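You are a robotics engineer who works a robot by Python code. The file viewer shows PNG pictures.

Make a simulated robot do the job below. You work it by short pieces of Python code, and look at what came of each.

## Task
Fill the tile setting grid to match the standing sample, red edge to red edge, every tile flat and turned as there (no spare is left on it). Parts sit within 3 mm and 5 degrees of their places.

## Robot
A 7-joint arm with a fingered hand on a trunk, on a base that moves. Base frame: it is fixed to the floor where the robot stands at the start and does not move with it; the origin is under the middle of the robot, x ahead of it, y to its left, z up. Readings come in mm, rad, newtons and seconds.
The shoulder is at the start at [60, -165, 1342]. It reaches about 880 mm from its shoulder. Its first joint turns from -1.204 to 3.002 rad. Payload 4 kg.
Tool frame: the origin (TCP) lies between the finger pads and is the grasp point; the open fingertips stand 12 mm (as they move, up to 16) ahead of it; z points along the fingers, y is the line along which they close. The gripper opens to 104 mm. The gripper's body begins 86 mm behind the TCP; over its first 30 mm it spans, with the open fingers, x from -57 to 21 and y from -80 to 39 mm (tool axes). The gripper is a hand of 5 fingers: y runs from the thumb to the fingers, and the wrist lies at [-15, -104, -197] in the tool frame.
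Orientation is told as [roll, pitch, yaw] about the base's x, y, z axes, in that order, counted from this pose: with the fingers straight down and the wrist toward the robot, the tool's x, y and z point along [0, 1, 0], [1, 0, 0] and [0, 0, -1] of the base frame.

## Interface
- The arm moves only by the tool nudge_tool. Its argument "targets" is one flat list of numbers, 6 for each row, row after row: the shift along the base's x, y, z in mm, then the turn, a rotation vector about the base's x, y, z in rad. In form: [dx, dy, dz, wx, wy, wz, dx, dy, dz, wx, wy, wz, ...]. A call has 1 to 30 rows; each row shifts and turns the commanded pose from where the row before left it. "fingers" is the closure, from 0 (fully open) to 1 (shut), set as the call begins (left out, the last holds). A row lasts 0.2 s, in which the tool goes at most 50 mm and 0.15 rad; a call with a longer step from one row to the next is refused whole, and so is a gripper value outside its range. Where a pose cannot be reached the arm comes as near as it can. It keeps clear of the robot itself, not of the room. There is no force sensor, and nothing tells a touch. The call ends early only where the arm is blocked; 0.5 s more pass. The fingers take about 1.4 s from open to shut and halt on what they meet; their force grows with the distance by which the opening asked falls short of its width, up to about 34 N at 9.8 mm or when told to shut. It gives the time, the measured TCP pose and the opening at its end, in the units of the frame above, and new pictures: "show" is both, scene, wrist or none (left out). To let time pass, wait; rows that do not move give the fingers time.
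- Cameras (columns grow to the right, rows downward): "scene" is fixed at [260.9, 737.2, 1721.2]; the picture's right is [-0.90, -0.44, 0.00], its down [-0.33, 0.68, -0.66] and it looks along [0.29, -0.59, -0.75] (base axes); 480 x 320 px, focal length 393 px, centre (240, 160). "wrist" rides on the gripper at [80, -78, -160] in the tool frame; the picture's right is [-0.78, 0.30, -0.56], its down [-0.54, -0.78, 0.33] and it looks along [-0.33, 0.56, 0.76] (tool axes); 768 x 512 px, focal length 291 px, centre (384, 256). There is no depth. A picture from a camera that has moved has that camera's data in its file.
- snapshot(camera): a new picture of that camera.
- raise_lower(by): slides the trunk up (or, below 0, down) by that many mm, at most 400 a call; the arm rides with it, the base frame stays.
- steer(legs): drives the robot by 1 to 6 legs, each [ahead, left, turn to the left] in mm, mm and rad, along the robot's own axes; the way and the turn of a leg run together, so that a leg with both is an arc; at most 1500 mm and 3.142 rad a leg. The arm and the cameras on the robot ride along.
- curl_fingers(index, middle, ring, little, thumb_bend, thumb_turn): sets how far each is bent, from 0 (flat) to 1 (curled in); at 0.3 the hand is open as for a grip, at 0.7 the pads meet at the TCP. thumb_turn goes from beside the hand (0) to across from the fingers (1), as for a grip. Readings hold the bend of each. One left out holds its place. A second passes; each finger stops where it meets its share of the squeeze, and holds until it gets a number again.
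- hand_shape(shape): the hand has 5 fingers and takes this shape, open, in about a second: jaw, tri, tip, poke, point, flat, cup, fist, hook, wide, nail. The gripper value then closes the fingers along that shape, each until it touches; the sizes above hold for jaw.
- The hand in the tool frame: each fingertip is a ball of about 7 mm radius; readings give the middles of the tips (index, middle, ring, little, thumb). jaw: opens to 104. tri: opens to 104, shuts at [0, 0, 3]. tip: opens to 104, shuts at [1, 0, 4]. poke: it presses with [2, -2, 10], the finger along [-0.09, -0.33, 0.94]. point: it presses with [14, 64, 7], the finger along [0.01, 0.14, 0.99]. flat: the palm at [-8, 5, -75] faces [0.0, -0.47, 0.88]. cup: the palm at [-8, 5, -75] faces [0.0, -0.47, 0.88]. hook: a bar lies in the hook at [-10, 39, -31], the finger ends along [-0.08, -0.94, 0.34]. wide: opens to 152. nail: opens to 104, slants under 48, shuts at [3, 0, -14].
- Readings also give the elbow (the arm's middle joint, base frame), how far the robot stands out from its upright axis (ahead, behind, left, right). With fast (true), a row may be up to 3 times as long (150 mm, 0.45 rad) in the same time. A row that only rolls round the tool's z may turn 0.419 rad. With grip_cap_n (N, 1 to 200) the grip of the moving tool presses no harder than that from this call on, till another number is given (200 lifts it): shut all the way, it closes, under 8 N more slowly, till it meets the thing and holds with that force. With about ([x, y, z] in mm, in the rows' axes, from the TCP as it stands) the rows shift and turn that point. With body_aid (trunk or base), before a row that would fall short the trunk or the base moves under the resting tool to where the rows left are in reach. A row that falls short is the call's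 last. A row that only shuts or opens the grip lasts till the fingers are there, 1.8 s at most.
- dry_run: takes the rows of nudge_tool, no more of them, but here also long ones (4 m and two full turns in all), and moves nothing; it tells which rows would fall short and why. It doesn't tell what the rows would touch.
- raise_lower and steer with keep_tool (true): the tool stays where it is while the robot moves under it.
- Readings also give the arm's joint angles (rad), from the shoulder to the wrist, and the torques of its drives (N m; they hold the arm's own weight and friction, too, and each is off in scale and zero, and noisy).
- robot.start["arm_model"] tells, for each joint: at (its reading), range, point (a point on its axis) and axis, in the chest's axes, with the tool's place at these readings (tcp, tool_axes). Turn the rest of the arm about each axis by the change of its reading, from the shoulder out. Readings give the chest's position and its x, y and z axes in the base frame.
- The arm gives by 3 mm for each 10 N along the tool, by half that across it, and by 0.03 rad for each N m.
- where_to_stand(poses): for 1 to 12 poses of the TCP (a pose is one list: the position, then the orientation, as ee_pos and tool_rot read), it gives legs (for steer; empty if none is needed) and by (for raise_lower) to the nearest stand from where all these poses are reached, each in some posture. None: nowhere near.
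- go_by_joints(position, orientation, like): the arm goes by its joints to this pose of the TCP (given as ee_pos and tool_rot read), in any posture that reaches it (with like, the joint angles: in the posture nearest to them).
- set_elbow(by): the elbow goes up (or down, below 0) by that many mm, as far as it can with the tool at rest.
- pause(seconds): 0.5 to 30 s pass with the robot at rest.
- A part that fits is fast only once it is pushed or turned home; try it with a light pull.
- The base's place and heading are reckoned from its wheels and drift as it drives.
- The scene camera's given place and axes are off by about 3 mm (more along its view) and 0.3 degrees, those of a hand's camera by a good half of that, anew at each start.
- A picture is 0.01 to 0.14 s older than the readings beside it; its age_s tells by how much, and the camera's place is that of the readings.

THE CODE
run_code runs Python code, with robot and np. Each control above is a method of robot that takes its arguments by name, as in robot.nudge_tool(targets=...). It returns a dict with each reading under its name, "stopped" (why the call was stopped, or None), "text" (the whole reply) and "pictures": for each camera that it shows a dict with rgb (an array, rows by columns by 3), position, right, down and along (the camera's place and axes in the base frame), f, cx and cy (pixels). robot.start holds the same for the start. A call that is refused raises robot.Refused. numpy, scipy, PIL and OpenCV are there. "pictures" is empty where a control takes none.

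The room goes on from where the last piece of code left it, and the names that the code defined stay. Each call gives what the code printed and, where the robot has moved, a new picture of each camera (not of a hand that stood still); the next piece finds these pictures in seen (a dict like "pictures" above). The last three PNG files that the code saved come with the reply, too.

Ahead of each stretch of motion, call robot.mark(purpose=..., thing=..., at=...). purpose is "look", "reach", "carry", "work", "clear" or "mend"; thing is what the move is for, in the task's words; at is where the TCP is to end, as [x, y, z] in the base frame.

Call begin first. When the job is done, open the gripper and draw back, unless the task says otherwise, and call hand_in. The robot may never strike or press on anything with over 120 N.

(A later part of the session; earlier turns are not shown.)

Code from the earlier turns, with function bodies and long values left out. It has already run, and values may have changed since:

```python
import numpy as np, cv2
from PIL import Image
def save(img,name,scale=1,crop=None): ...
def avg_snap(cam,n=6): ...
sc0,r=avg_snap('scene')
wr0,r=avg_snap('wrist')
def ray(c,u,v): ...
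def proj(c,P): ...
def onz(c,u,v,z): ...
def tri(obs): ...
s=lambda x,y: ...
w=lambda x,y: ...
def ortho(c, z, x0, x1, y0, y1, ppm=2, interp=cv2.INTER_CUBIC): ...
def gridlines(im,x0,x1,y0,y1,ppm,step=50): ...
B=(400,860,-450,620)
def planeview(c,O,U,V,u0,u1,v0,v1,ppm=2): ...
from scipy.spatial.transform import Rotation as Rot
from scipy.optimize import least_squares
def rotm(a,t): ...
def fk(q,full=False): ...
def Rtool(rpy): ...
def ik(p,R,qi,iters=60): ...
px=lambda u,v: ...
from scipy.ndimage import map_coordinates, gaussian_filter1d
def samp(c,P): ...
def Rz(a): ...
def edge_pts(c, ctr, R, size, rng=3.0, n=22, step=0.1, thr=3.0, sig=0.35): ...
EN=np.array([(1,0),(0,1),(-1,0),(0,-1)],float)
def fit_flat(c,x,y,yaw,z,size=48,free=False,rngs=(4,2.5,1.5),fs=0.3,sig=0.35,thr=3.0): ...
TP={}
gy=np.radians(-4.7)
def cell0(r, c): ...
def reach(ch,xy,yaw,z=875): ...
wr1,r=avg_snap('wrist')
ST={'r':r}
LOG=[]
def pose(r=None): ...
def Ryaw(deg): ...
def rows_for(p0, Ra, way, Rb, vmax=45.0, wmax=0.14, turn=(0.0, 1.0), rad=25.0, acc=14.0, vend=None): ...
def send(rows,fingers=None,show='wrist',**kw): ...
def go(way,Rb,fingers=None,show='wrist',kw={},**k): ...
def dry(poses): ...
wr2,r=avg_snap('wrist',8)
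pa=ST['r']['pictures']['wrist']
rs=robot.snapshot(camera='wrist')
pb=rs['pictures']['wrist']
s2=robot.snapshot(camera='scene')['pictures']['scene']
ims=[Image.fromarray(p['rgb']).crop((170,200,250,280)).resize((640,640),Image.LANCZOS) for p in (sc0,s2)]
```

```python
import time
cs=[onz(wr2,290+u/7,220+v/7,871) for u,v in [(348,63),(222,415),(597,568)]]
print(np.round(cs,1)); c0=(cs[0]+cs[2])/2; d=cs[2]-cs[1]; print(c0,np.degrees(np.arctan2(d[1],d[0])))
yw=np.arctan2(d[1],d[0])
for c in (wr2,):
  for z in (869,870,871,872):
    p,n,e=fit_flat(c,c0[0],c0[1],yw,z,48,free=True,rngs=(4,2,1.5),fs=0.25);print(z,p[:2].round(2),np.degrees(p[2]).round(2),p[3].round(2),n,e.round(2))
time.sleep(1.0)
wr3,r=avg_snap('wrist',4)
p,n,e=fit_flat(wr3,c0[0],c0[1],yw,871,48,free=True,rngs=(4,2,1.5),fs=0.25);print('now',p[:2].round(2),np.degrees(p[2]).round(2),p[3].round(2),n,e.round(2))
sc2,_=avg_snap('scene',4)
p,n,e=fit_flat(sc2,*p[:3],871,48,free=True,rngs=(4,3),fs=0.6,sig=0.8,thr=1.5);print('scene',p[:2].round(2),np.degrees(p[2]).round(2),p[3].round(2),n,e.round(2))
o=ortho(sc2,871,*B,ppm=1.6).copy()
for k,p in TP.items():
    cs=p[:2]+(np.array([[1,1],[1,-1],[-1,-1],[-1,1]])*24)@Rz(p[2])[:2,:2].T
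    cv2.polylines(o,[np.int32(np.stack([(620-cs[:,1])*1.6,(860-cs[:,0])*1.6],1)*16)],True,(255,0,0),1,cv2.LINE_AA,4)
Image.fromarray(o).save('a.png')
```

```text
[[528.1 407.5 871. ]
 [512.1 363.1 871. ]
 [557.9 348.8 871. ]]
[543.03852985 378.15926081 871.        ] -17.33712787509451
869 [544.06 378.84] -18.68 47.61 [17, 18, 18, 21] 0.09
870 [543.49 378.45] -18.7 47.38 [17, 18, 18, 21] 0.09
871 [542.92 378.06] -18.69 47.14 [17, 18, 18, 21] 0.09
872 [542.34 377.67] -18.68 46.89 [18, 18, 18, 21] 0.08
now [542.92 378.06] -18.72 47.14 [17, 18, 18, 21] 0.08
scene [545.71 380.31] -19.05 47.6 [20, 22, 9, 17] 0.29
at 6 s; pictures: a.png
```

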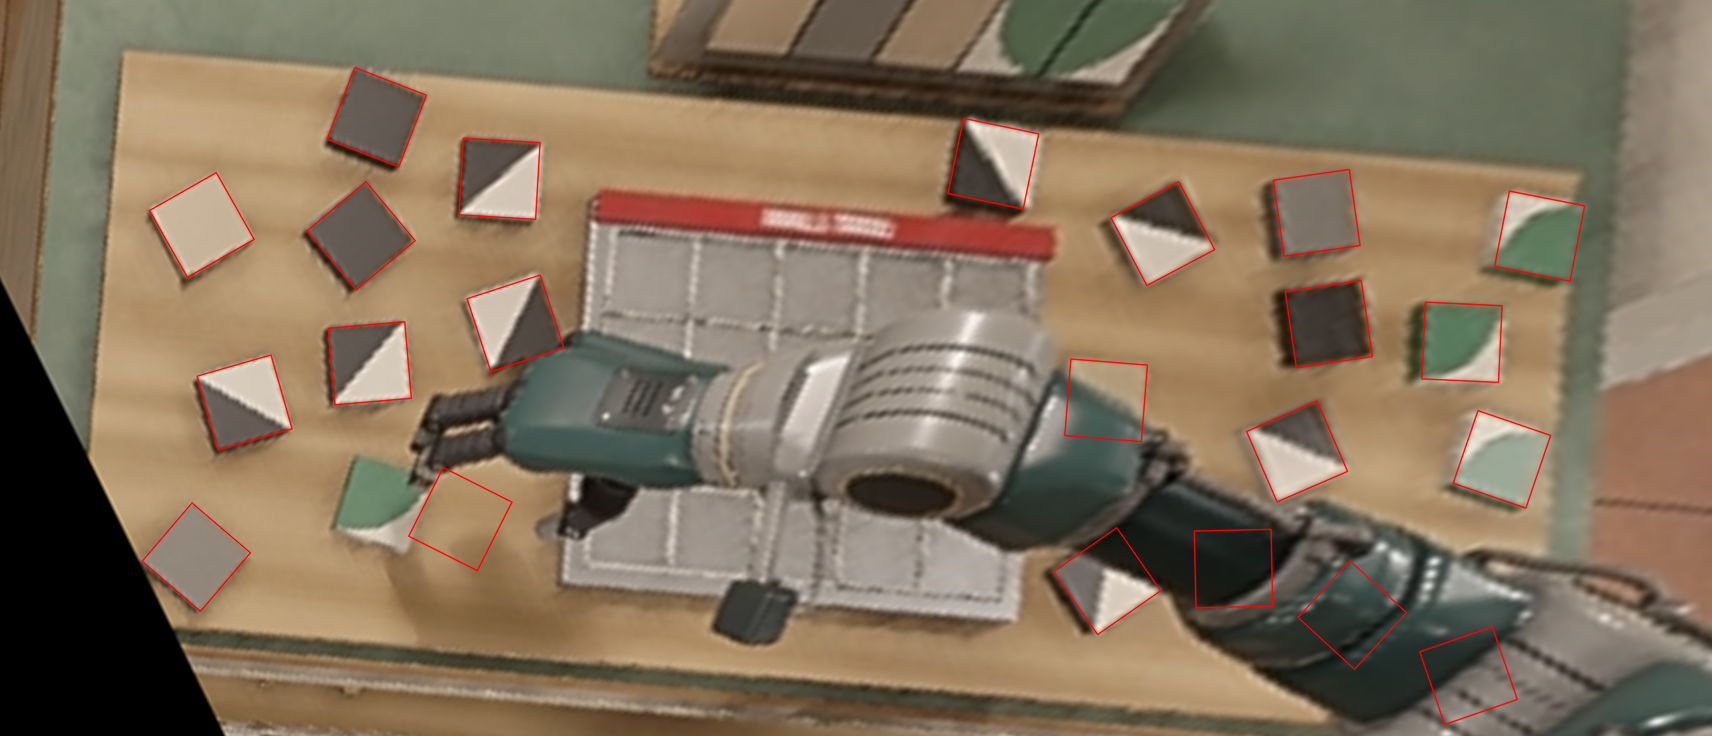

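```python
# hand mask of the wrist picture for fixed parts is found by outlier rejection; rib finder:
def rib_pts(c,G,z,pitch=52.,rng=2.0,thr=6.0,cells=None,maxd=420):
    # G=(x,y,yaw) of grid centre; returns (axis,index,uv) of bright rib tops
    R=Rz(G[2]);C=np.array([G[0],G[1],z]);out=[]
    s=np.arange(-rng-2,rng+2+1e-6,0.1)
    for ax,(nl,ns) in enumerate([(5,5),(6,4)]):
        N=R[:,ax];T=R[:,1-ax]
        for i in range(nl):
            off=(i-(nl-1)/2)*pitch
            for j in range(ns):
                t=(j-(ns-1)/2)*pitch+np.linspace(-18,18,7)
                P0=C+N*off+T*t[:,None]
                uv=proj(c,P0)
                P=P0[:,None,None,:]+T*np.linspace(-2.6,2.6,7)[None,:,None,None]+N*s[None,None,:,None]
                ok=(uv[:,0]>6)&(uv[:,0]<2*c['cx']-6)&(uv[:,1]>6)&(uv[:,1]<2*c['cy']-6)&((P0-c['position'])@c['along']>30)&(np.linalg.norm(P0-c['position'],axis=1)<maxd)
                if not ok.any():continue
                col=samp(c,P).mean(1);lum=col.mean(2)
                l=gaussian_filter1d(lum,2.5,axis=1)
                for k in np.where(ok)[0]:
                    m=np.abs(s)<=rng
                    jj=np.argmax(np.where(m,l[k],-1))
                    if abs(s[jj])>rng-0.15:continue
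                    lo=max(l[k][max(jj-18,0):jj].min(),l[k][jj+1:jj+19].min())
                    if l[k][jj]-lo<thr or l[k][jj]<130 or col[k,jj,0]-col[k,jj,2]>50:continue
                    h=(l[k][jj]+lo)/2;a=b=jj
                    while a>0 and l[k][a-1]>h:a-=1
                    while b<len(s)-1 and l[k][b+1]>h:b+=1
                    wv=l[k][a:b+1]-h;sj=(s[a:b+1]*wv).sum()/wv.sum()
                    out.append((ax,(i-(nl-1)/2),P0[k]+N*sj,(b-a+1)*0.1))
    return out
def fit_grid(c,G,z,pitch=52.,rngs=(4,2,1.2),freep=False,maxd=420,fs=0.2):
    p=np.array([*G,pitch],float)
    for rng in rngs:
        pts=rib_pts(c,p[:3],z,p[3],rng,maxd=maxd)
        A=np.array([a[0] for a in pts]);I=np.array([a[1] for a in pts]);P=np.array([a[2] for a in pts])
        def f(v):
            L=(P[:,:2]-v[:2])@Rz(v[2])[:2,:2]
            return L[np.arange(len(A)),A]-I*(v[3] if freep else pitch)
        p=least_squares(f,p,loss='cauchy',f_scale=fs*(3 if rng>2 else 1)).x
        if not freep:p[3]=pitch
    r=f(p)
    return p,[int(((np.abs(r)<2*fs)&(A==e)).sum()) for e in range(2)],np.median(np.abs(r)),np.median([a[3] for a in pts])
o=ortho(wr2,877,470,760,60,300,4); Image.fromarray(gridlines(o,470,760,60,300,4,20)).save('a.png')
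for c,md in ((sc0,2000),(wr0,900),(wr2,420)):
  for z in (875,878):
    try:
        p,n,e,w_=fit_grid(c,(599,116,gy),z,rngs=(7,4,2.5),freep=True,maxd=md,fs=0.4);print(z,p[:2].round(2),np.degrees(p[2]).round(2),p[3].round(2),n,e.round(2),w_)
    except Exception as ex: print(ex)
```

```text
875 [599.73 117.08] -4.83 52.19 [121, 119] 0.28 2.3000000000000003
878 [598.53 119.28] -4.83 52.01 [122, 119] 0.27 2.3000000000000003
875 [602.81 119.09] -5.2 52.22 [53, 108] 0.33 2.1
878 [597.8 120.9] -5.19 51.63 [57, 109] 0.32 2.1
875 [598.08 121.39] -5.05 52.13 [30, 35] 0.12 0.9
878 [595.46 124.21] -5.06 51.31 [30, 34] 0.12 0.9
at 6 s; pictures: a.png
```

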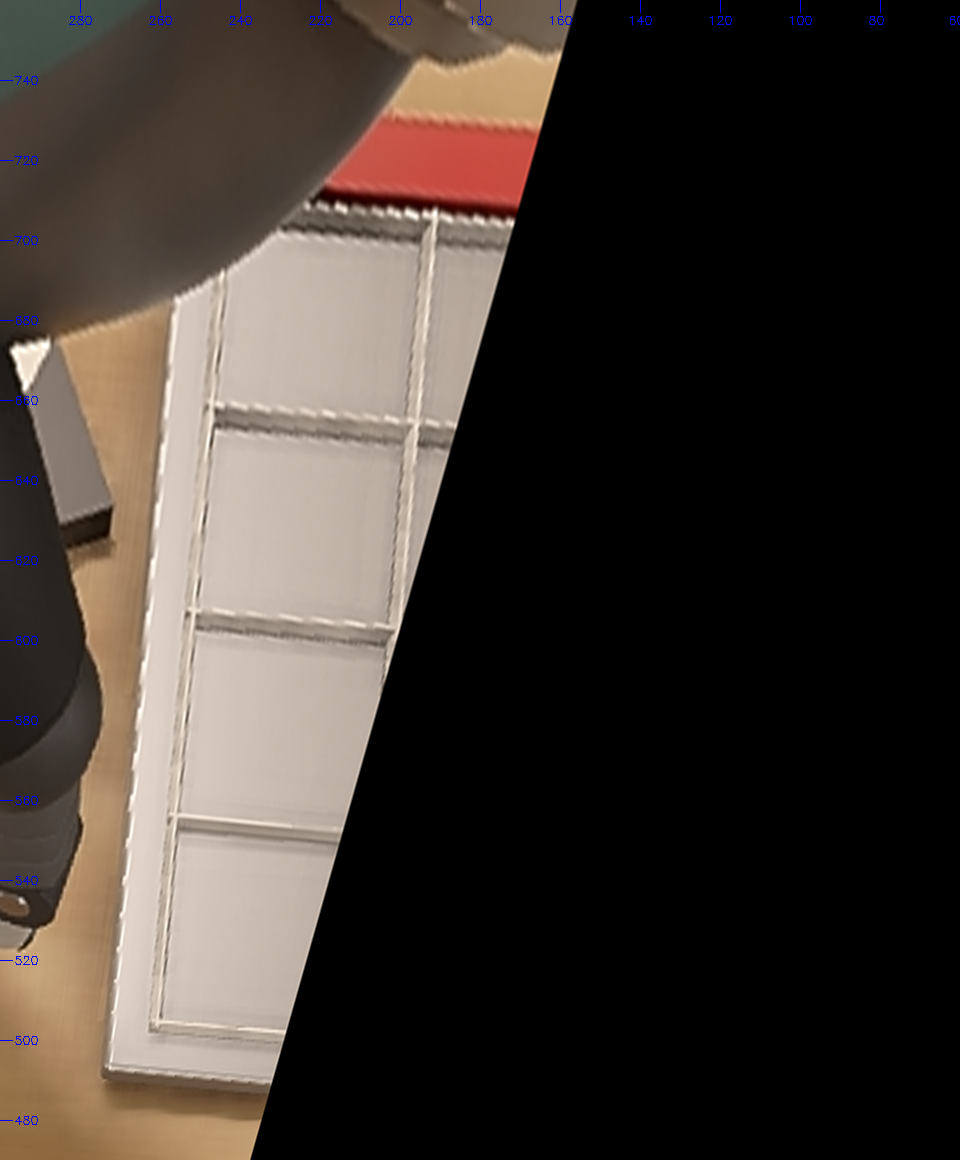

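```python
def camR(c): return np.stack([c['right'],c['down'],c['along']],1)
def corr(c,d,w=None):
    # d: mount correction (camera axes: 3 mm, 3 rad); w: world correction about the camera (3 mm,3 rad)
    R=camR(c);u_,_,v_=np.linalg.svd(R);R=u_@v_
    p=c['position']+R@d[:3];R=R@Rot.from_rotvec(d[3:6]).as_matrix()
    if w is not None: p=p+w[:3];R=Rot.from_rotvec(w[3:6]).as_matrix()@R
    q=dict(c);q.update(position=p,right=R[:,0],down=R[:,1],along=R[:,2]);return q
def backz(c,uv,z):
    d=c['along']+np.outer((uv[:,0]-c['cx'])/c['f'],c['right'])+np.outer((uv[:,1]-c['cy'])/c['f'],c['down'])
    return c['position']+d*((z-c['position'][2])/d[:,2])[:,None]
OBS=[] # dict(cam,kind,key,E/A/I,uv,w)
IMS={}
def add_tile(name,c,key,p0,z=870,**k):
    p,n,e=fit_flat(c,*p0[:3],z,47.7,free=True,**k)
    pts=edge_pts(c,np.array([p[0],p[1],z]),Rz(p[2]),p[3],1.5,sig=k.get('sig',0.35),thr=k.get('thr',3))
    E=np.array([a[0] for a in pts]);P=np.array([a[1] for a in pts])
    r=(((P[:,:2]-p[:2])@Rz(p[2])[:2,:2])*EN[E]).sum(1)-p[3]/2
    m=np.abs(r)<2.5*k.get('fs',0.3)
    IMS[name]=c;OBS.append(dict(im=name,kind='t',key=key,E=E[m],uv=proj(c,P[m]),sc=np.linalg.norm(P[0]-c['position'])/c['f']))
    TB.setdefault(key,p[:3].copy());return p
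def add_grid(name,c,G,z,maxd=420,rngs=(5,2.5,1.5),fs=0.25):
    p,n,e,_=fit_grid(c,G,z,rngs=rngs,freep=True,maxd=maxd,fs=fs)
    pts=rib_pts(c,p[:3],z,p[3],rngs[-1],maxd=maxd)
    A=np.array([a[0] for a in pts]);I=np.array([a[1] for a in pts]);P=np.array([a[2] for a in pts])
    r=((P[:,:2]-p[:2])@Rz(p[2])[:2,:2])[np.arange(len(A)),A]-I*p[3];m=np.abs(r)<3*fs
    IMS[name]=c;OBS.append(dict(im=name,kind='g',A=A[m],I=I[m],uv=proj(c,P[m]),sc=np.linalg.norm(P[m]-c['position'],axis=1)/c['f']));return p
TB={}
for k in ['H2','H3','H1']: add_tile('wr0',wr0,k,TP[k],871,rngs=(4,3,2),fs=0.4,sig=0.7,thr=1.5)
add_tile('wr0',wr0,'G1old',TP['G1'],871,rngs=(4,3,2),fs=0.4,sig=0.7,thr=1.5)
for k in ['Y1','H4','H3','B1','D2','H1']: add_tile('wr1',wr1,k,TP[k]+[0,1.8,0,0],871,rngs=(4,3,2),fs=0.35,sig=0.6,thr=1.5)
add_tile('wr2',wr2,'Y1',[511,497.7,np.radians(-41)],870,rngs=(3,2),fs=0.2)
add_tile('wr2',wr2,'G1',[543.5,378.4,np.radians(-18.7)],870,rngs=(3,2),fs=0.2)
for k in ['Y1','H4','H3','B1','D2','B2','B3','H6','H7','D1']: add_tile('sc',sc0,k,TP[k],871,rngs=(3,3),fs=0.5,sig=0.8,thr=1.5)
add_tile('sc',sc0,'G1old',TP['G1'],871,rngs=(3,3),fs=0.5,sig=0.8,thr=1.5)
add_grid('sc',sc0,(598.5,119.3,np.radians(-4.83)),878,2000,(3,2.5),0.4)
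add_grid('wr0',wr0,(601,119.6,np.radians(-5.2)),876,700,(3,2.5),0.4)
add_grid('wr2',wr2,(598,121.4,np.radians(-5.05)),875)
def BA(verbose=True):
    keys=list(TB);ims=list(IMS)
    x0=np.r_[np.zeros(6),870,47.7,598,120,np.radians(-5),876,52,np.zeros(3),np.concatenate([TB[k] for k in keys]),np.zeros(6*len(ims))]
    def un(x):
        T={k:x[16+3*i:19+3*i] for i,k in enumerate(keys)};o=16+3*len(keys)
        Wn={k:x[o+6*i:o+6*i+6] for i,k in enumerate(ims)};return T,Wn
    def f(x):
        T,Wn=un(x);res=[];C={}
        for k in ims:
            c=corr(IMS[k],np.zeros(6) if k=='sc' else x[:6],Wn[k])
            if k in('sc','wr0'):
                R=Rz(x[15]);c=dict(c);c.update(position=R@(c['position']-[600,120,0])+[600+x[13],120+x[14],0],right=R@c['right'],down=R@c['down'],along=R@c['along'])
            C[k]=c;res.append(Wn[k]/(np.r_[[3]*3,[.005]*3] if k=='sc' else np.r_[[.3]*3,[.001]*3]))
        res+=[x[:6]/np.r_[[1.5]*3,[.003]*3],x[13:16]/[4,4,.005],[(x[12]-52)/0.05]]
        for o in OBS:
            c=C[o['im']]
            if o['kind']=='t':
                t=T[o['key']];P=backz(c,o['uv'],x[6]);r=(((P[:,:2]-t[:2])@Rz(t[2])[:2,:2])*EN[o['E']]).sum(1)-x[7]/2
            else:
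                P=backz(c,o['uv'],x[11]);r=((P[:,:2]-x[8:10])@Rz(x[10])[:2,:2])[np.arange(len(P)),o['A']]-o['I']*x[12]
            res.append(r/o['sc']/0.6)
        return np.concatenate(res)
    s=least_squares(f,x0,x_scale='jac');x=s.x;sd=np.sqrt(np.diag(np.linalg.inv(s.jac.T@s.jac)))
    if verbose:
        print('mount',x[:3].round(2),sd[:3].round(2),np.degrees(x[3:6]).round(2),np.degrees(sd[3:6]).round(2))
        print('tile z',x[6].round(2),sd[6].round(2),'size',x[7].round(2),'grid',x[8:10].round(2),np.degrees(x[10]).round(2),'rib z',x[11].round(2),sd[11].round(2),'pitch',x[12].round(2),'base off',x[13:16].round(3))
        T,Wn=un(x)
        for k in ims:print(k,Wn[k][:3].round(2),np.degrees(Wn[k][3:]).round(2))
    return x,un(x)[0]
X,TT=BA()
print({k:(v[:2].round(1),np.degrees(v[2]).round(1)) for k,v in TT.items()})
# tile thickness: profile down the side faces
def side_profile(c,t,z,e,size=48):
    R=Rz(t[2]);N=R@np.r_[EN[e],0];T=R@np.r_[-EN[e][1],EN[e][0],0]
    d=np.arange(-3,13,0.5)
    P=np.array([t[0],t[1],z])+N*size/2+T*np.linspace(-18,18,30)[:,None,None]-np.array([0,0,1])*d[None,:,None]
    return d,samp(c,P).mean(0)
for nm,k,e in [('wr1','H4',2),('wr0','H2',2),('wr2','Y1',3),('wr2','Y1',2)]:
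    d,pr=side_profile(corr(IMS[nm],X[:6]),TT[k] if nm!='wr0' else TT[k]-[X[13],X[14],0],X[6],e,X[7]);print(nm,k,e,' '.join(f'{a:.1f}:{b:.0f}' for a,b in zip(d,pr[:,0])))
```

```text
mount [ 0.51  1.2  -0.77] [0.99 0.78 1.12] [-0.02 -0.02 -0.03] [0.09 0.07 0.11]
tile z 868.88 1.52 size 48.04 grid [598.15 120.44] -4.99 rib z 876.43 1.5 pitch 52.01 base off [-9.710e-01  1.179e+00  1.000e-03]
wr0 [-0.    0.   -0.37] [-0.03 -0.01  0.01]
wr1 [-0.04  0.02 -0.15] [ 0.02  0.09 -0.01]
wr2 [ 0.05 -0.02  0.54] [ 0.07 -0.03 -0.  ]
sc [-0.28  0.21 -1.86] [ 0.05 -0.15 -0.13]
{'H2': (array([659.2, 298.8]), np.float64(18.2)), 'H3': (array([633.7, 390.2]), np.float64(4.3)), 'H1': (array([749. , 306.9]), np.float64(-4.7)), 'G1old': (array([535.7, 333.7]), np.float64(-26.5)), 'Y1': (array([512.2, 498.7]), np.float64(-41.0)), 'H4': (array([608.8, 468.4]), np.float64(16.2)), 'B1': (array([720.4, 494.8]), np.float64(28.8)), 'D2': (array([713.7, 395.6]), np.float64(39.5)), 'G1': (array([545., 378.]), np.float64(-18.6)), 'B2': (array([609.8, -70.3]), np.float64(-4.4)), 'B3': (array([ 504.3, -149.4]), np.float64(1.1)), 'H6': (array([ 714.1, -106. ]), np.float64(28.1)), 'H7': (array([ 577.6, -189.5]), np.float64(23.4)), 'D1': (array([787.7, 385.4]), np.float64(-21.2))}
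wr1 H4 2 -3.0:138 -2.5:139 -2.0:134 -1.5:122 -1.0:102 -0.5:79 0.0:60 0.5:48 1.0:42 1.5:41 2.0:41 2.5:42 3.0:42 3.5:42 4.0:41 4.5:41 5.0:42 5.5:48 6.0:59 6.5:75 7.0:94 7.5:109 8.0:119 8.5:123 9.0:124 9.5:125 10.0:126 10.5:129 11.0:132 11.5:138 12.0:145 12.5:153
wr0 H2 2 -3.0:120 -2.5:123 -2.0:125 -1.5:123 -1.0:115 -0.5:98 0.0:76 0.5:58 1.0:46 1.5:42 2.0:41 2.5:42 3.0:43 3.5:44 4.0:44 4.5:43 5.0:42 5.5:42 6.0:47 6.5:59 7.0:78 7.5:102 8.0:124 8.5:139 9.0:147 9.5:152 10.0:154 10.5:156 11.0:159 11.5:162 12.0:166 12.5:168
wr2 Y1 3 -3.0:155 -2.5:155 -2.0:155 -1.5:156 -1.0:158 -0.5:160 0.0:158 0.5:147 1.0:124 1.5:97 2.0:81 2.5:76 3.0:77 3.5:79 4.0:79 4.5:79 5.0:79 5.5:78 6.0:77 6.5:76 7.0:75 7.5:75 8.0:80 8.5:90 9.0:104 9.5:116 10.0:122 10.5:125 11.0:127 11.5:129 12.0:133 12.5:137
wr2 Y1 2 -3.0:188 -2.5:187 -2.0:186 -1.5:185 -1.0:185 -0.5:184 0.0:181 0.5:177 1.0:172 1.5:166 2.0:162 2.5:159 3.0:158 3.5:157 4.0:157 4.5:156 5.0:156 5.5:156 6.0:156 6.5:156 7.0:156 7.5:155 8.0:155 8.5:154 9.0:153 9.5:152 10.0:151 10.5:150 11.0:149 11.5:148 12.0:147 12.5:146
at 6 s; pictures: none, as the robot has not moved
```

```python
MNT=X[:6].copy();ZT=869.0;ZR=876.4;G=X[8:11].copy()
TILT=-0.028
def Rg(deg): return Ryaw(deg)@Rot.from_rotvec([TILT,0,0]).as_matrix()
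def snap(n=3):
    c,_=avg_snap('wrist',n); c['raw']=dict(c); q=corr(c,MNT); return q
def tips(r=None):
    r=r or ST['r'];p,R=pose(r);return p+np.array(r['fingertips'])[[0,1,4]]@R.T
robot.mark(purpose="reach",thing="green quarter-circle tile",at=[545,378,873])
r=go([[545,378,900],[545,378,873.0]],Rg(71.4),turn=(0,0.55),rad=12,acc=8)
print(r['fingertips'],r['bend'],r['joint torques']);print(tips().round(1))
c=snap();p,n,e=fit_flat(c,545,378,np.radians(-18.6),ZT,48,free=True,rngs=(4,2,1.5),fs=0.25);print(p[:2].round(2),np.degrees(p[2]).round(2),p[3].round(2),n,e.round(2))
save(c['rgb'],'a.png',6,(290,220,460,400))
```

```text
t 7.7 rows 6 at [546.4 378.  874.2] err [1.4 0.  1.2] rot err [ 0.62 -0.15 -0.41] w 64.6
[[9.1, 39.4, 3.4], [-8.0, 39.3, 4.0], [-24.7, -6.8, -54.7], [-36.2, -7.4, -61.5], [-0.3, -40.0, 2.3]] [0.45, 0.45, 0.95, 0.96, 0.46, 0.99] [11.91, -1.31, 4.3, 4.87, -0.02, 0.37, -0.11]
[[550.7 418.3 872.3]
 [566.8 412.7 871.7]
 [533.7 340.2 870.3]]
[543.62 379.47] -17.64 48.02 [18, 4, 18, 8] 0.17
at 8 s; pictures: scene, wrist, a.png
```

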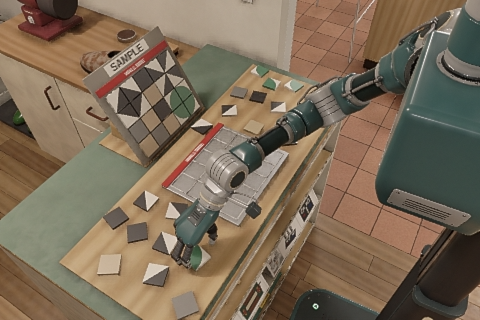

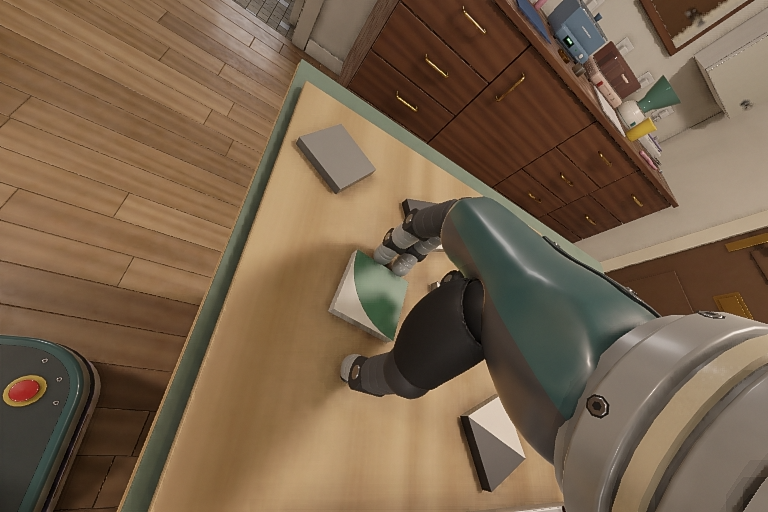

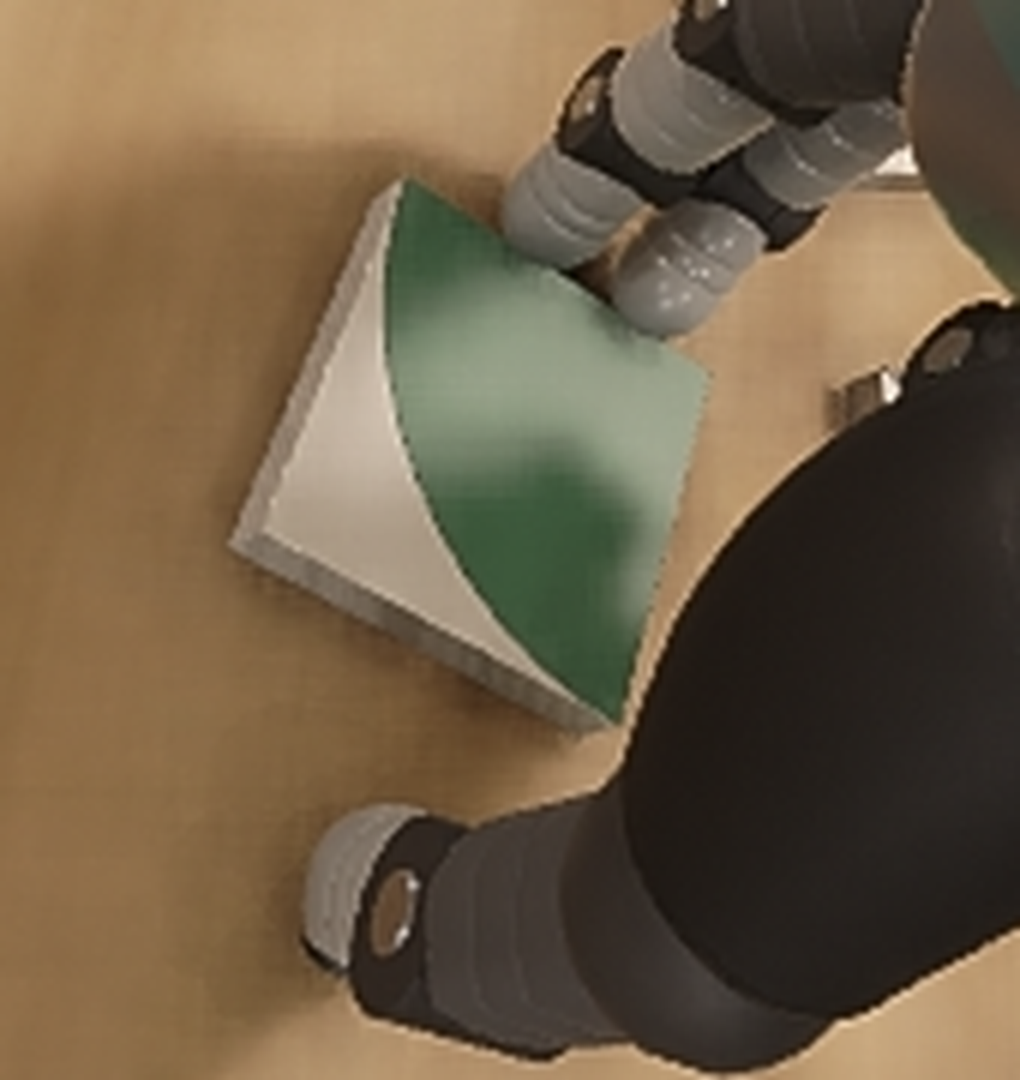

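```python
def overlay(c,polys=(),balls=(),crop=(290,220,460,400),sc=6,name='a.png',ret=False):
    im=np.array(Image.fromarray(c['rgb']).crop(crop).resize(((crop[2]-crop[0])*sc,(crop[3]-crop[1])*sc),Image.BICUBIC))
    for P,col in polys:
        uv=(proj(c,P)-crop[:2])*sc;cv2.polylines(im,[np.int32(uv*16)],True,col,1,cv2.LINE_AA,4)
    for b in balls:
        uv=(proj(c,b)-crop[:2])*sc;rr=7*c['f']/((b-c['position'])@c['along'])*sc
        cv2.circle(im,tuple(np.int32(uv)),int(rr),(255,255,0),1,cv2.LINE_AA)
    if ret:return im
    Image.fromarray(im).save(name)
def sq(x,y,yaw,z,size=48): return np.array([x,y,z])+(np.array([[1,1,0],[1,-1,0],[-1,-1,0],[-1,1,0]])*size/2)@Rz(yaw).T
c=snap();c3=c
overlay(c,[(sq(545,378,np.radians(-18.6),ZT),(255,0,0))],tips())
cs=[onz(c,290+u/6,220+v/6,ZT) for u,v in [(403,180),(263,527),(618,722),(710,375)]];print(np.round(cs,1),np.mean(cs,0))
s3,_=avg_snap('scene',3);save(s3['rgb'],'b.png',10,(160,200,250,290))
print(c['position'],pose())
```

```text
[[531.1 419.4 869. ]
 [517.  374.8 869. ]
 [562.1 360.2 869. ]
 [577.  405.2 869. ]] [546.78649991 389.92105067 869.        ]
[ 443.33733526  323.38806427 1031.017694  ] (array([546.4, 378. , 874.2]), array([[-0.94547096,  0.32549421,  0.01175525],
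       [ 0.32570488,  0.9447398 ,  0.03718927],
       [ 0.00099924,  0.03899011, -0.9992391 ]]))
at 8 s; pictures: a.png, b.png
```

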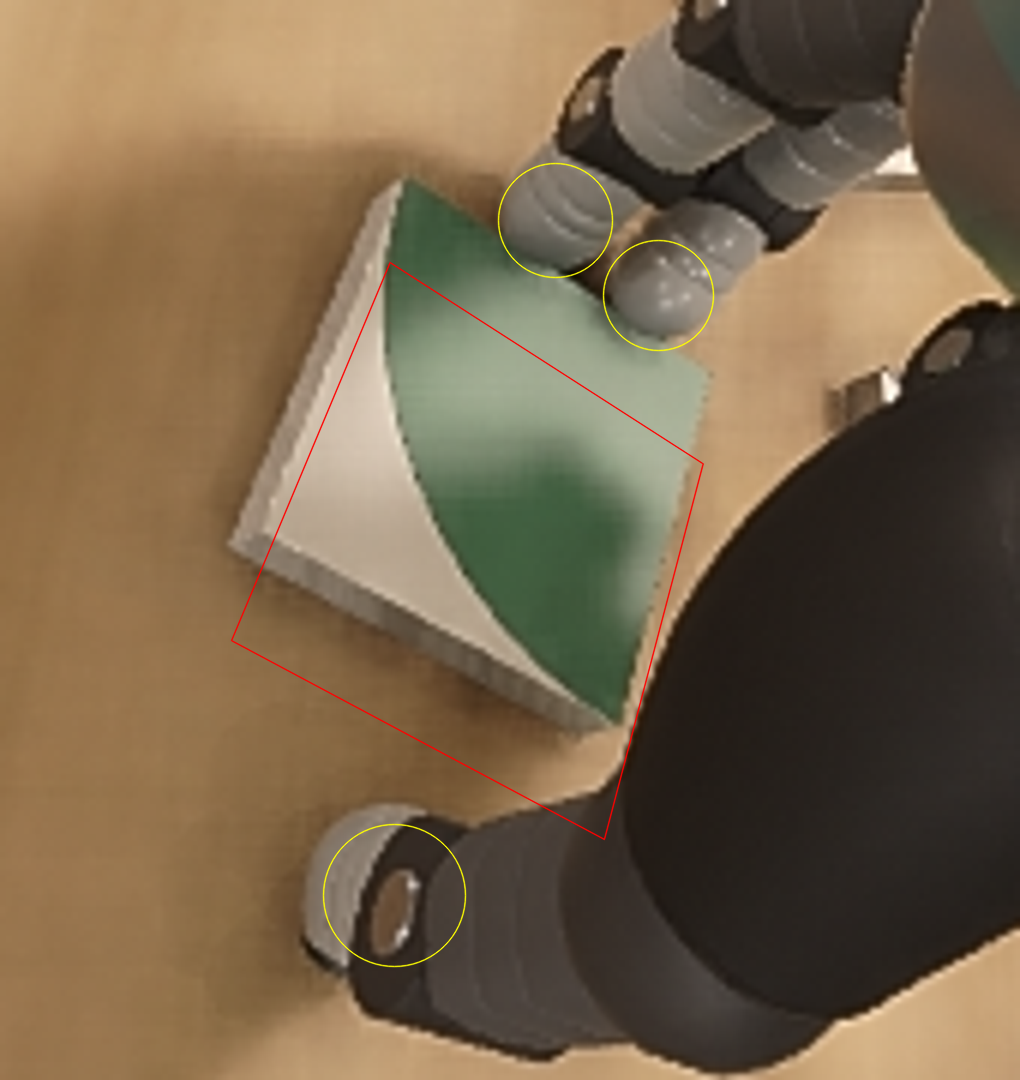

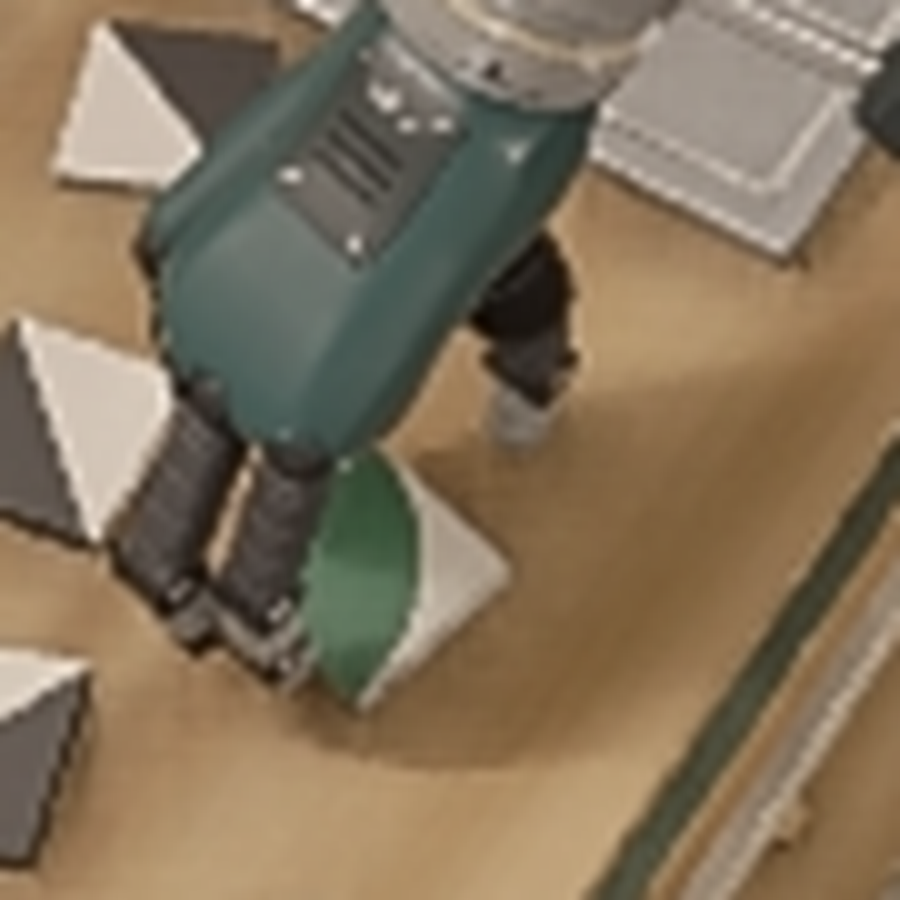

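```python
for z in (866,867,868,869):
    p,n,e=fit_flat(c3,546.8+(869-z)*.6,389.9+(869-z)*.4,np.radians(-17.6),z,48,free=True,rngs=(3,2,1.5),fs=0.25);print(z,p[:2].round(2),np.degrees(p[2]).round(2),p[3].round(2),n,e.round(2))
raw=c3['raw']
add_tile('wr3',raw,'G1b',[546.5,389.5,np.radians(-17.6)],869,rngs=(4,2),fs=0.2)
add_tile('wr3',raw,'Y1',[511,497.7,np.radians(-41)],869,rngs=(4,2),fs=0.2)
X,TT=BA();print(TT['G1b'],np.degrees(TT['G1b'][2]))
```

```text
866 [548.89 391.19] -17.91 48.93 [21, 15, 19, 18] 0.1
867 [548.25 390.77] -17.91 48.64 [21, 15, 19, 18] 0.1
868 [547.61 390.36] -17.91 48.34 [21, 15, 19, 18] 0.09
869 [546.98 389.95] -17.91 48.04 [21, 15, 19, 18] 0.09
mount [ 0.48  1.52 -1.07] [0.97 0.72 1.09] [-0.03 -0.02 -0.05] [0.08 0.07 0.11]
tile z 869.06 1.5 size 48.04 grid [597.89 120.39] -4.96 rib z 876.58 1.48 pitch 52.01 base off [-0.84   1.115  0.002]
wr0 [ 0.    0.   -0.33] [-0.02 -0.02  0.01]
wr1 [-0.05 -0.   -0.12] [ 0.02  0.08 -0.  ]
wr2 [-0.13  0.16  0.62] [ 0.1  -0.02  0.03]
sc [-0.73  0.26 -1.87] [ 0.03 -0.15 -0.12]
wr3 [ 0.18 -0.16 -0.15] [-0.05 -0.01 -0.03]
[ 5.47035503e+02  3.89095161e+02 -3.12465669e-01] -17.9029640541536
at 8 s; pictures: none, as the robot has not moved
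```

```python
robot.mark(purpose="mend",thing="green quarter-circle tile that slid aside",at=[547,389.5,871.5])
p,_=pose()
r=go([p+[0,1,6],[547,389.5,880],[547,389.5,871.5]],Rg(72.1),rad=4,acc=5)
print(r['fingertips'],r['bend'],r['joint torques']);print(tips().round(1))
c=snap();p,n,e=fit_flat(c,547,389.5,np.radians(-17.9),ZT,48,free=True,rngs=(4,2,1.5),fs=0.25);print(p[:2].round(2),np.degrees(p[2]).round(2),p[3].round(2),n,e.round(2))
overlay(c,[(sq(*p[:3],ZT),(255,0,0))],tips())
```

```text
t 8.7 rows 4 at [546.8 389.6 873.5] err [-0.2  0.1  2. ] rot err [-0.31 -0.02  0.09] w 64.4
[[9.4, 38.5, 3.8], [-9.3, 39.4, 4.0], [-24.7, -6.8, -54.7], [-36.2, -7.4, -61.5], [0.3, -40.2, 2.9]] [0.45, 0.46, 0.95, 0.96, 0.45, 0.99] [12.03, -2.49, 3.64, 3.74, -0.11, 0.51, -0.23]
[[549.7 429.2 870.6]
 [567.7 424.3 870.4]
 [534.2 351.5 869.7]]
[548.09 389.22] -17.76 47.98 [9, 22, 19, 17] 0.09
at 9 s; pictures: scene, wrist, a.png
```

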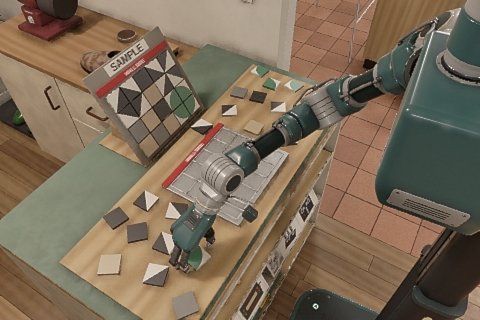

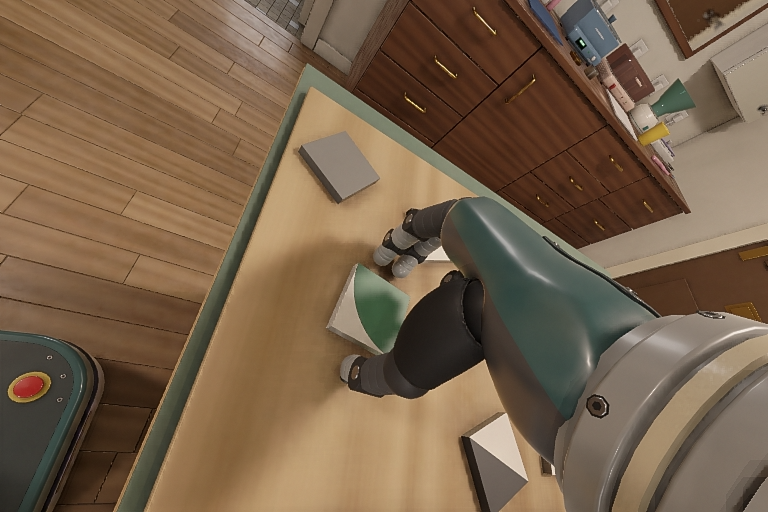

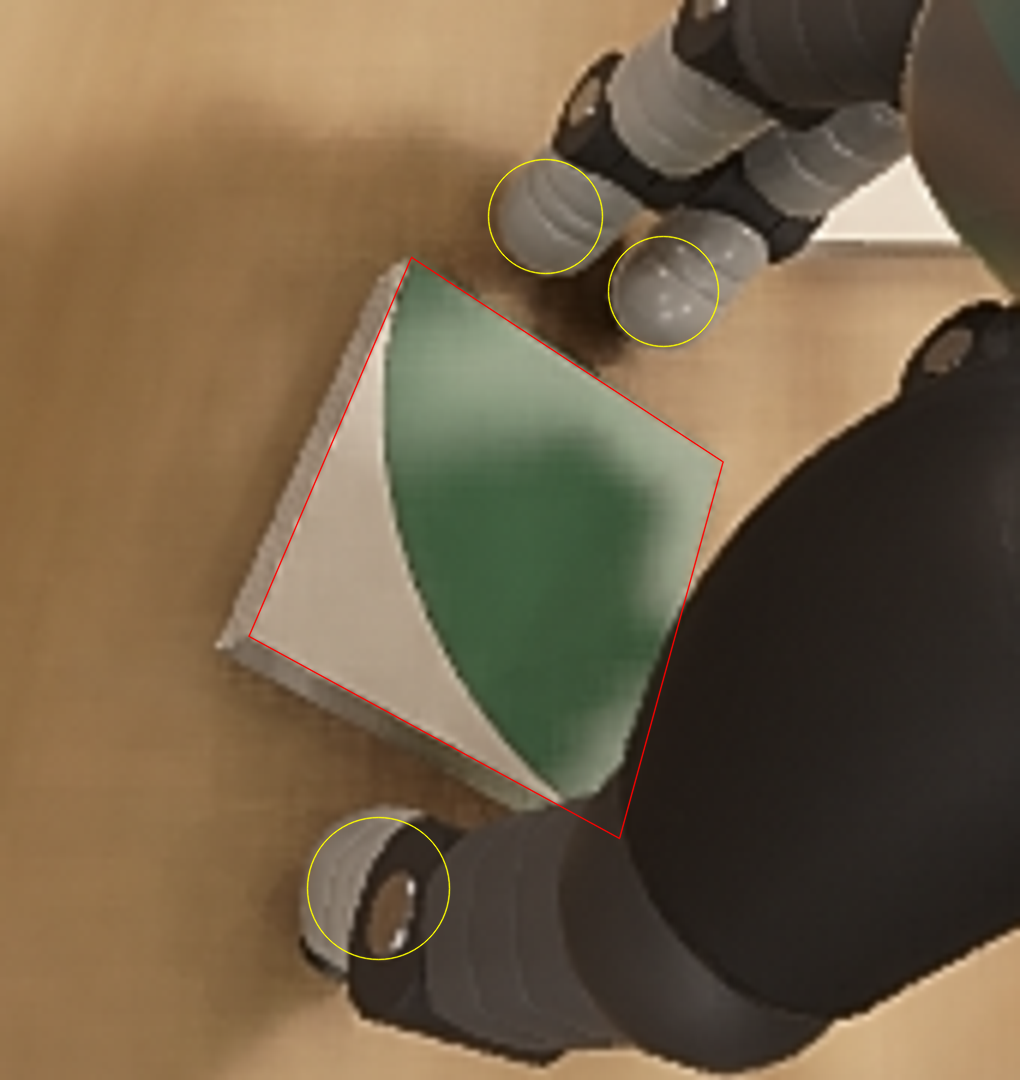

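```python
for r_ in LOG:
    q=np.array(r_['joint angles']);p_,R_,ps,ax=fk(q,True)
    Rc=np.array(r_['chest axes']).T
    print(r_['ee_pos'],(Rc@p_+r_['chest position']).round(1),r_['joint torques'],'per 10N up',(-np.cross(ax,p_-ps)[:,2]/100).round(2),r_['chest position'])
print(ST['r']['text'])
```

```text
[536.1, 334.9, 907.4] [536.3 333.6 908.5] [12.48, -0.85, 5.0, 4.94, -0.17, 0.6, -0.13] per 10N up [-3.46  2.26 -2.83 -3.2  -0.03 -1.04 -0.09] [132.0, 221.4, 1342.3]
[546.4, 378.0, 874.2] [545.9 378.6 875.1] [11.91, -1.31, 4.3, 4.87, -0.02, 0.37, -0.11] per 10N up [-3.56  2.59 -2.87 -3.33 -0.2  -1.11 -0.09] [132.0, 221.9, 1342.4]
[546.8, 389.6, 873.5] [546.  388.1 873.7] [12.03, -2.49, 3.64, 3.74, -0.11, 0.51, -0.23] per 10N up [-3.56  2.64 -2.86 -3.29 -0.21 -1.07 -0.09] [131.8, 220.6, 1342.5]
time: 8.7
ee_pos: [546.8, 389.6, 873.5]
tool_rot: [-0.002, -0.023, 1.26]
width: 64.4
shape: tri
bend: [0.45, 0.46, 0.95, 0.96, 0.45, 0.99]
fingertips: [[9.4, 38.5, 3.8], [-9.3, 39.4, 4.0], [-24.7, -6.8, -54.7], [-36.2, -7.4, -61.5], [0.3, -40.2, 2.9]]
joint angles: [0.651, 0.26, -1.267, 1.604, 0.742, -0.916, -0.084]
joint torques: [12.03, -2.49, 3.64, 3.74, -0.11, 0.51, -0.23]
elbow: [393.6, -10.0, 1083.6]
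joints allow a turn about the tool's z of: [1.571, -2.443]
trunk travel left (down, up): [-837.0, 73.0]
robot x, y, heading: [130.6, 224.2, -0.001]
stands out: [483.0, 240.0, 240.0, 304.0]
chest position: [131.8, 220.6, 1342.5]
chest axes: [[1.0, -0.0006, -0.0022], [0.0006, 1.0, 0.001], [0.0022, -0.001, 1.0]]
at 9 s; pictures: none, as the robot has not moved
```

```python
robot.mark(purpose="reach",thing="green quarter-circle tile",at=[547,389.5,872])
r=send([[0,0,-1.5,0,0,0],[0]*6,[0]*6],fingers=1.0,grip_cap_n=8)
print(r['text']);print(tips().round(1))
c=snap();p,n,e=fit_flat(c,547,389.5,np.radians(-17.9),ZT,48,free=True,rngs=(4,2,1.5),fs=0.25);print(p[:2].round(2),np.degrees(p[2]).round(2),p[3].round(2),n,e.round(2))
overlay(c,[(sq(*p[:3],ZT),(255,0,0))],tips())
```

```text
time: 9.8
ee_pos: [547.2, 388.7, 873.0]
tool_rot: [-0.002, -0.014, 1.262]
width: 48.1
shape: tri
bend: [0.56, 0.55, 0.95, 0.96, 0.48, 1.0]
fingertips: [[8.9, 25.3, 3.8], [-9.1, 26.2, 3.6], [-24.7, -6.8, -54.7], [-36.2, -7.4, -61.5], [-0.3, -39.2, 2.2]]
joint angles: [0.653, 0.257, -1.269, 1.6, 0.742, -0.923, -0.084]
joint torques: [12.19, -3.3, 3.1, 3.2, -0.11, 0.72, -0.2]
elbow: [396.0, -10.3, 1079.4]
joints allow a turn about the tool's z of: [1.571, -2.443]
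trunk travel left (down, up): [-837.0, 73.0]
robot x, y, heading: [130.6, 224.1, -0.001]
stands out: [483.0, 240.0, 240.0, 303.0]
chest position: [131.7, 220.2, 1342.1]
chest axes: [[1.0, -0.0007, -0.0014], [0.0007, 1.0, 0.0017], [0.0014, -0.0017, 1.0]]
[[546.4 415.6 869.5]
 [563.9 410.9 869.8]
 [535.6 351.3 870.3]]
[545.42 387.38] -18.31 45.45 [8, 9, 19, 10] 0.43
at 10 s; pictures: scene, wrist, a.png
```

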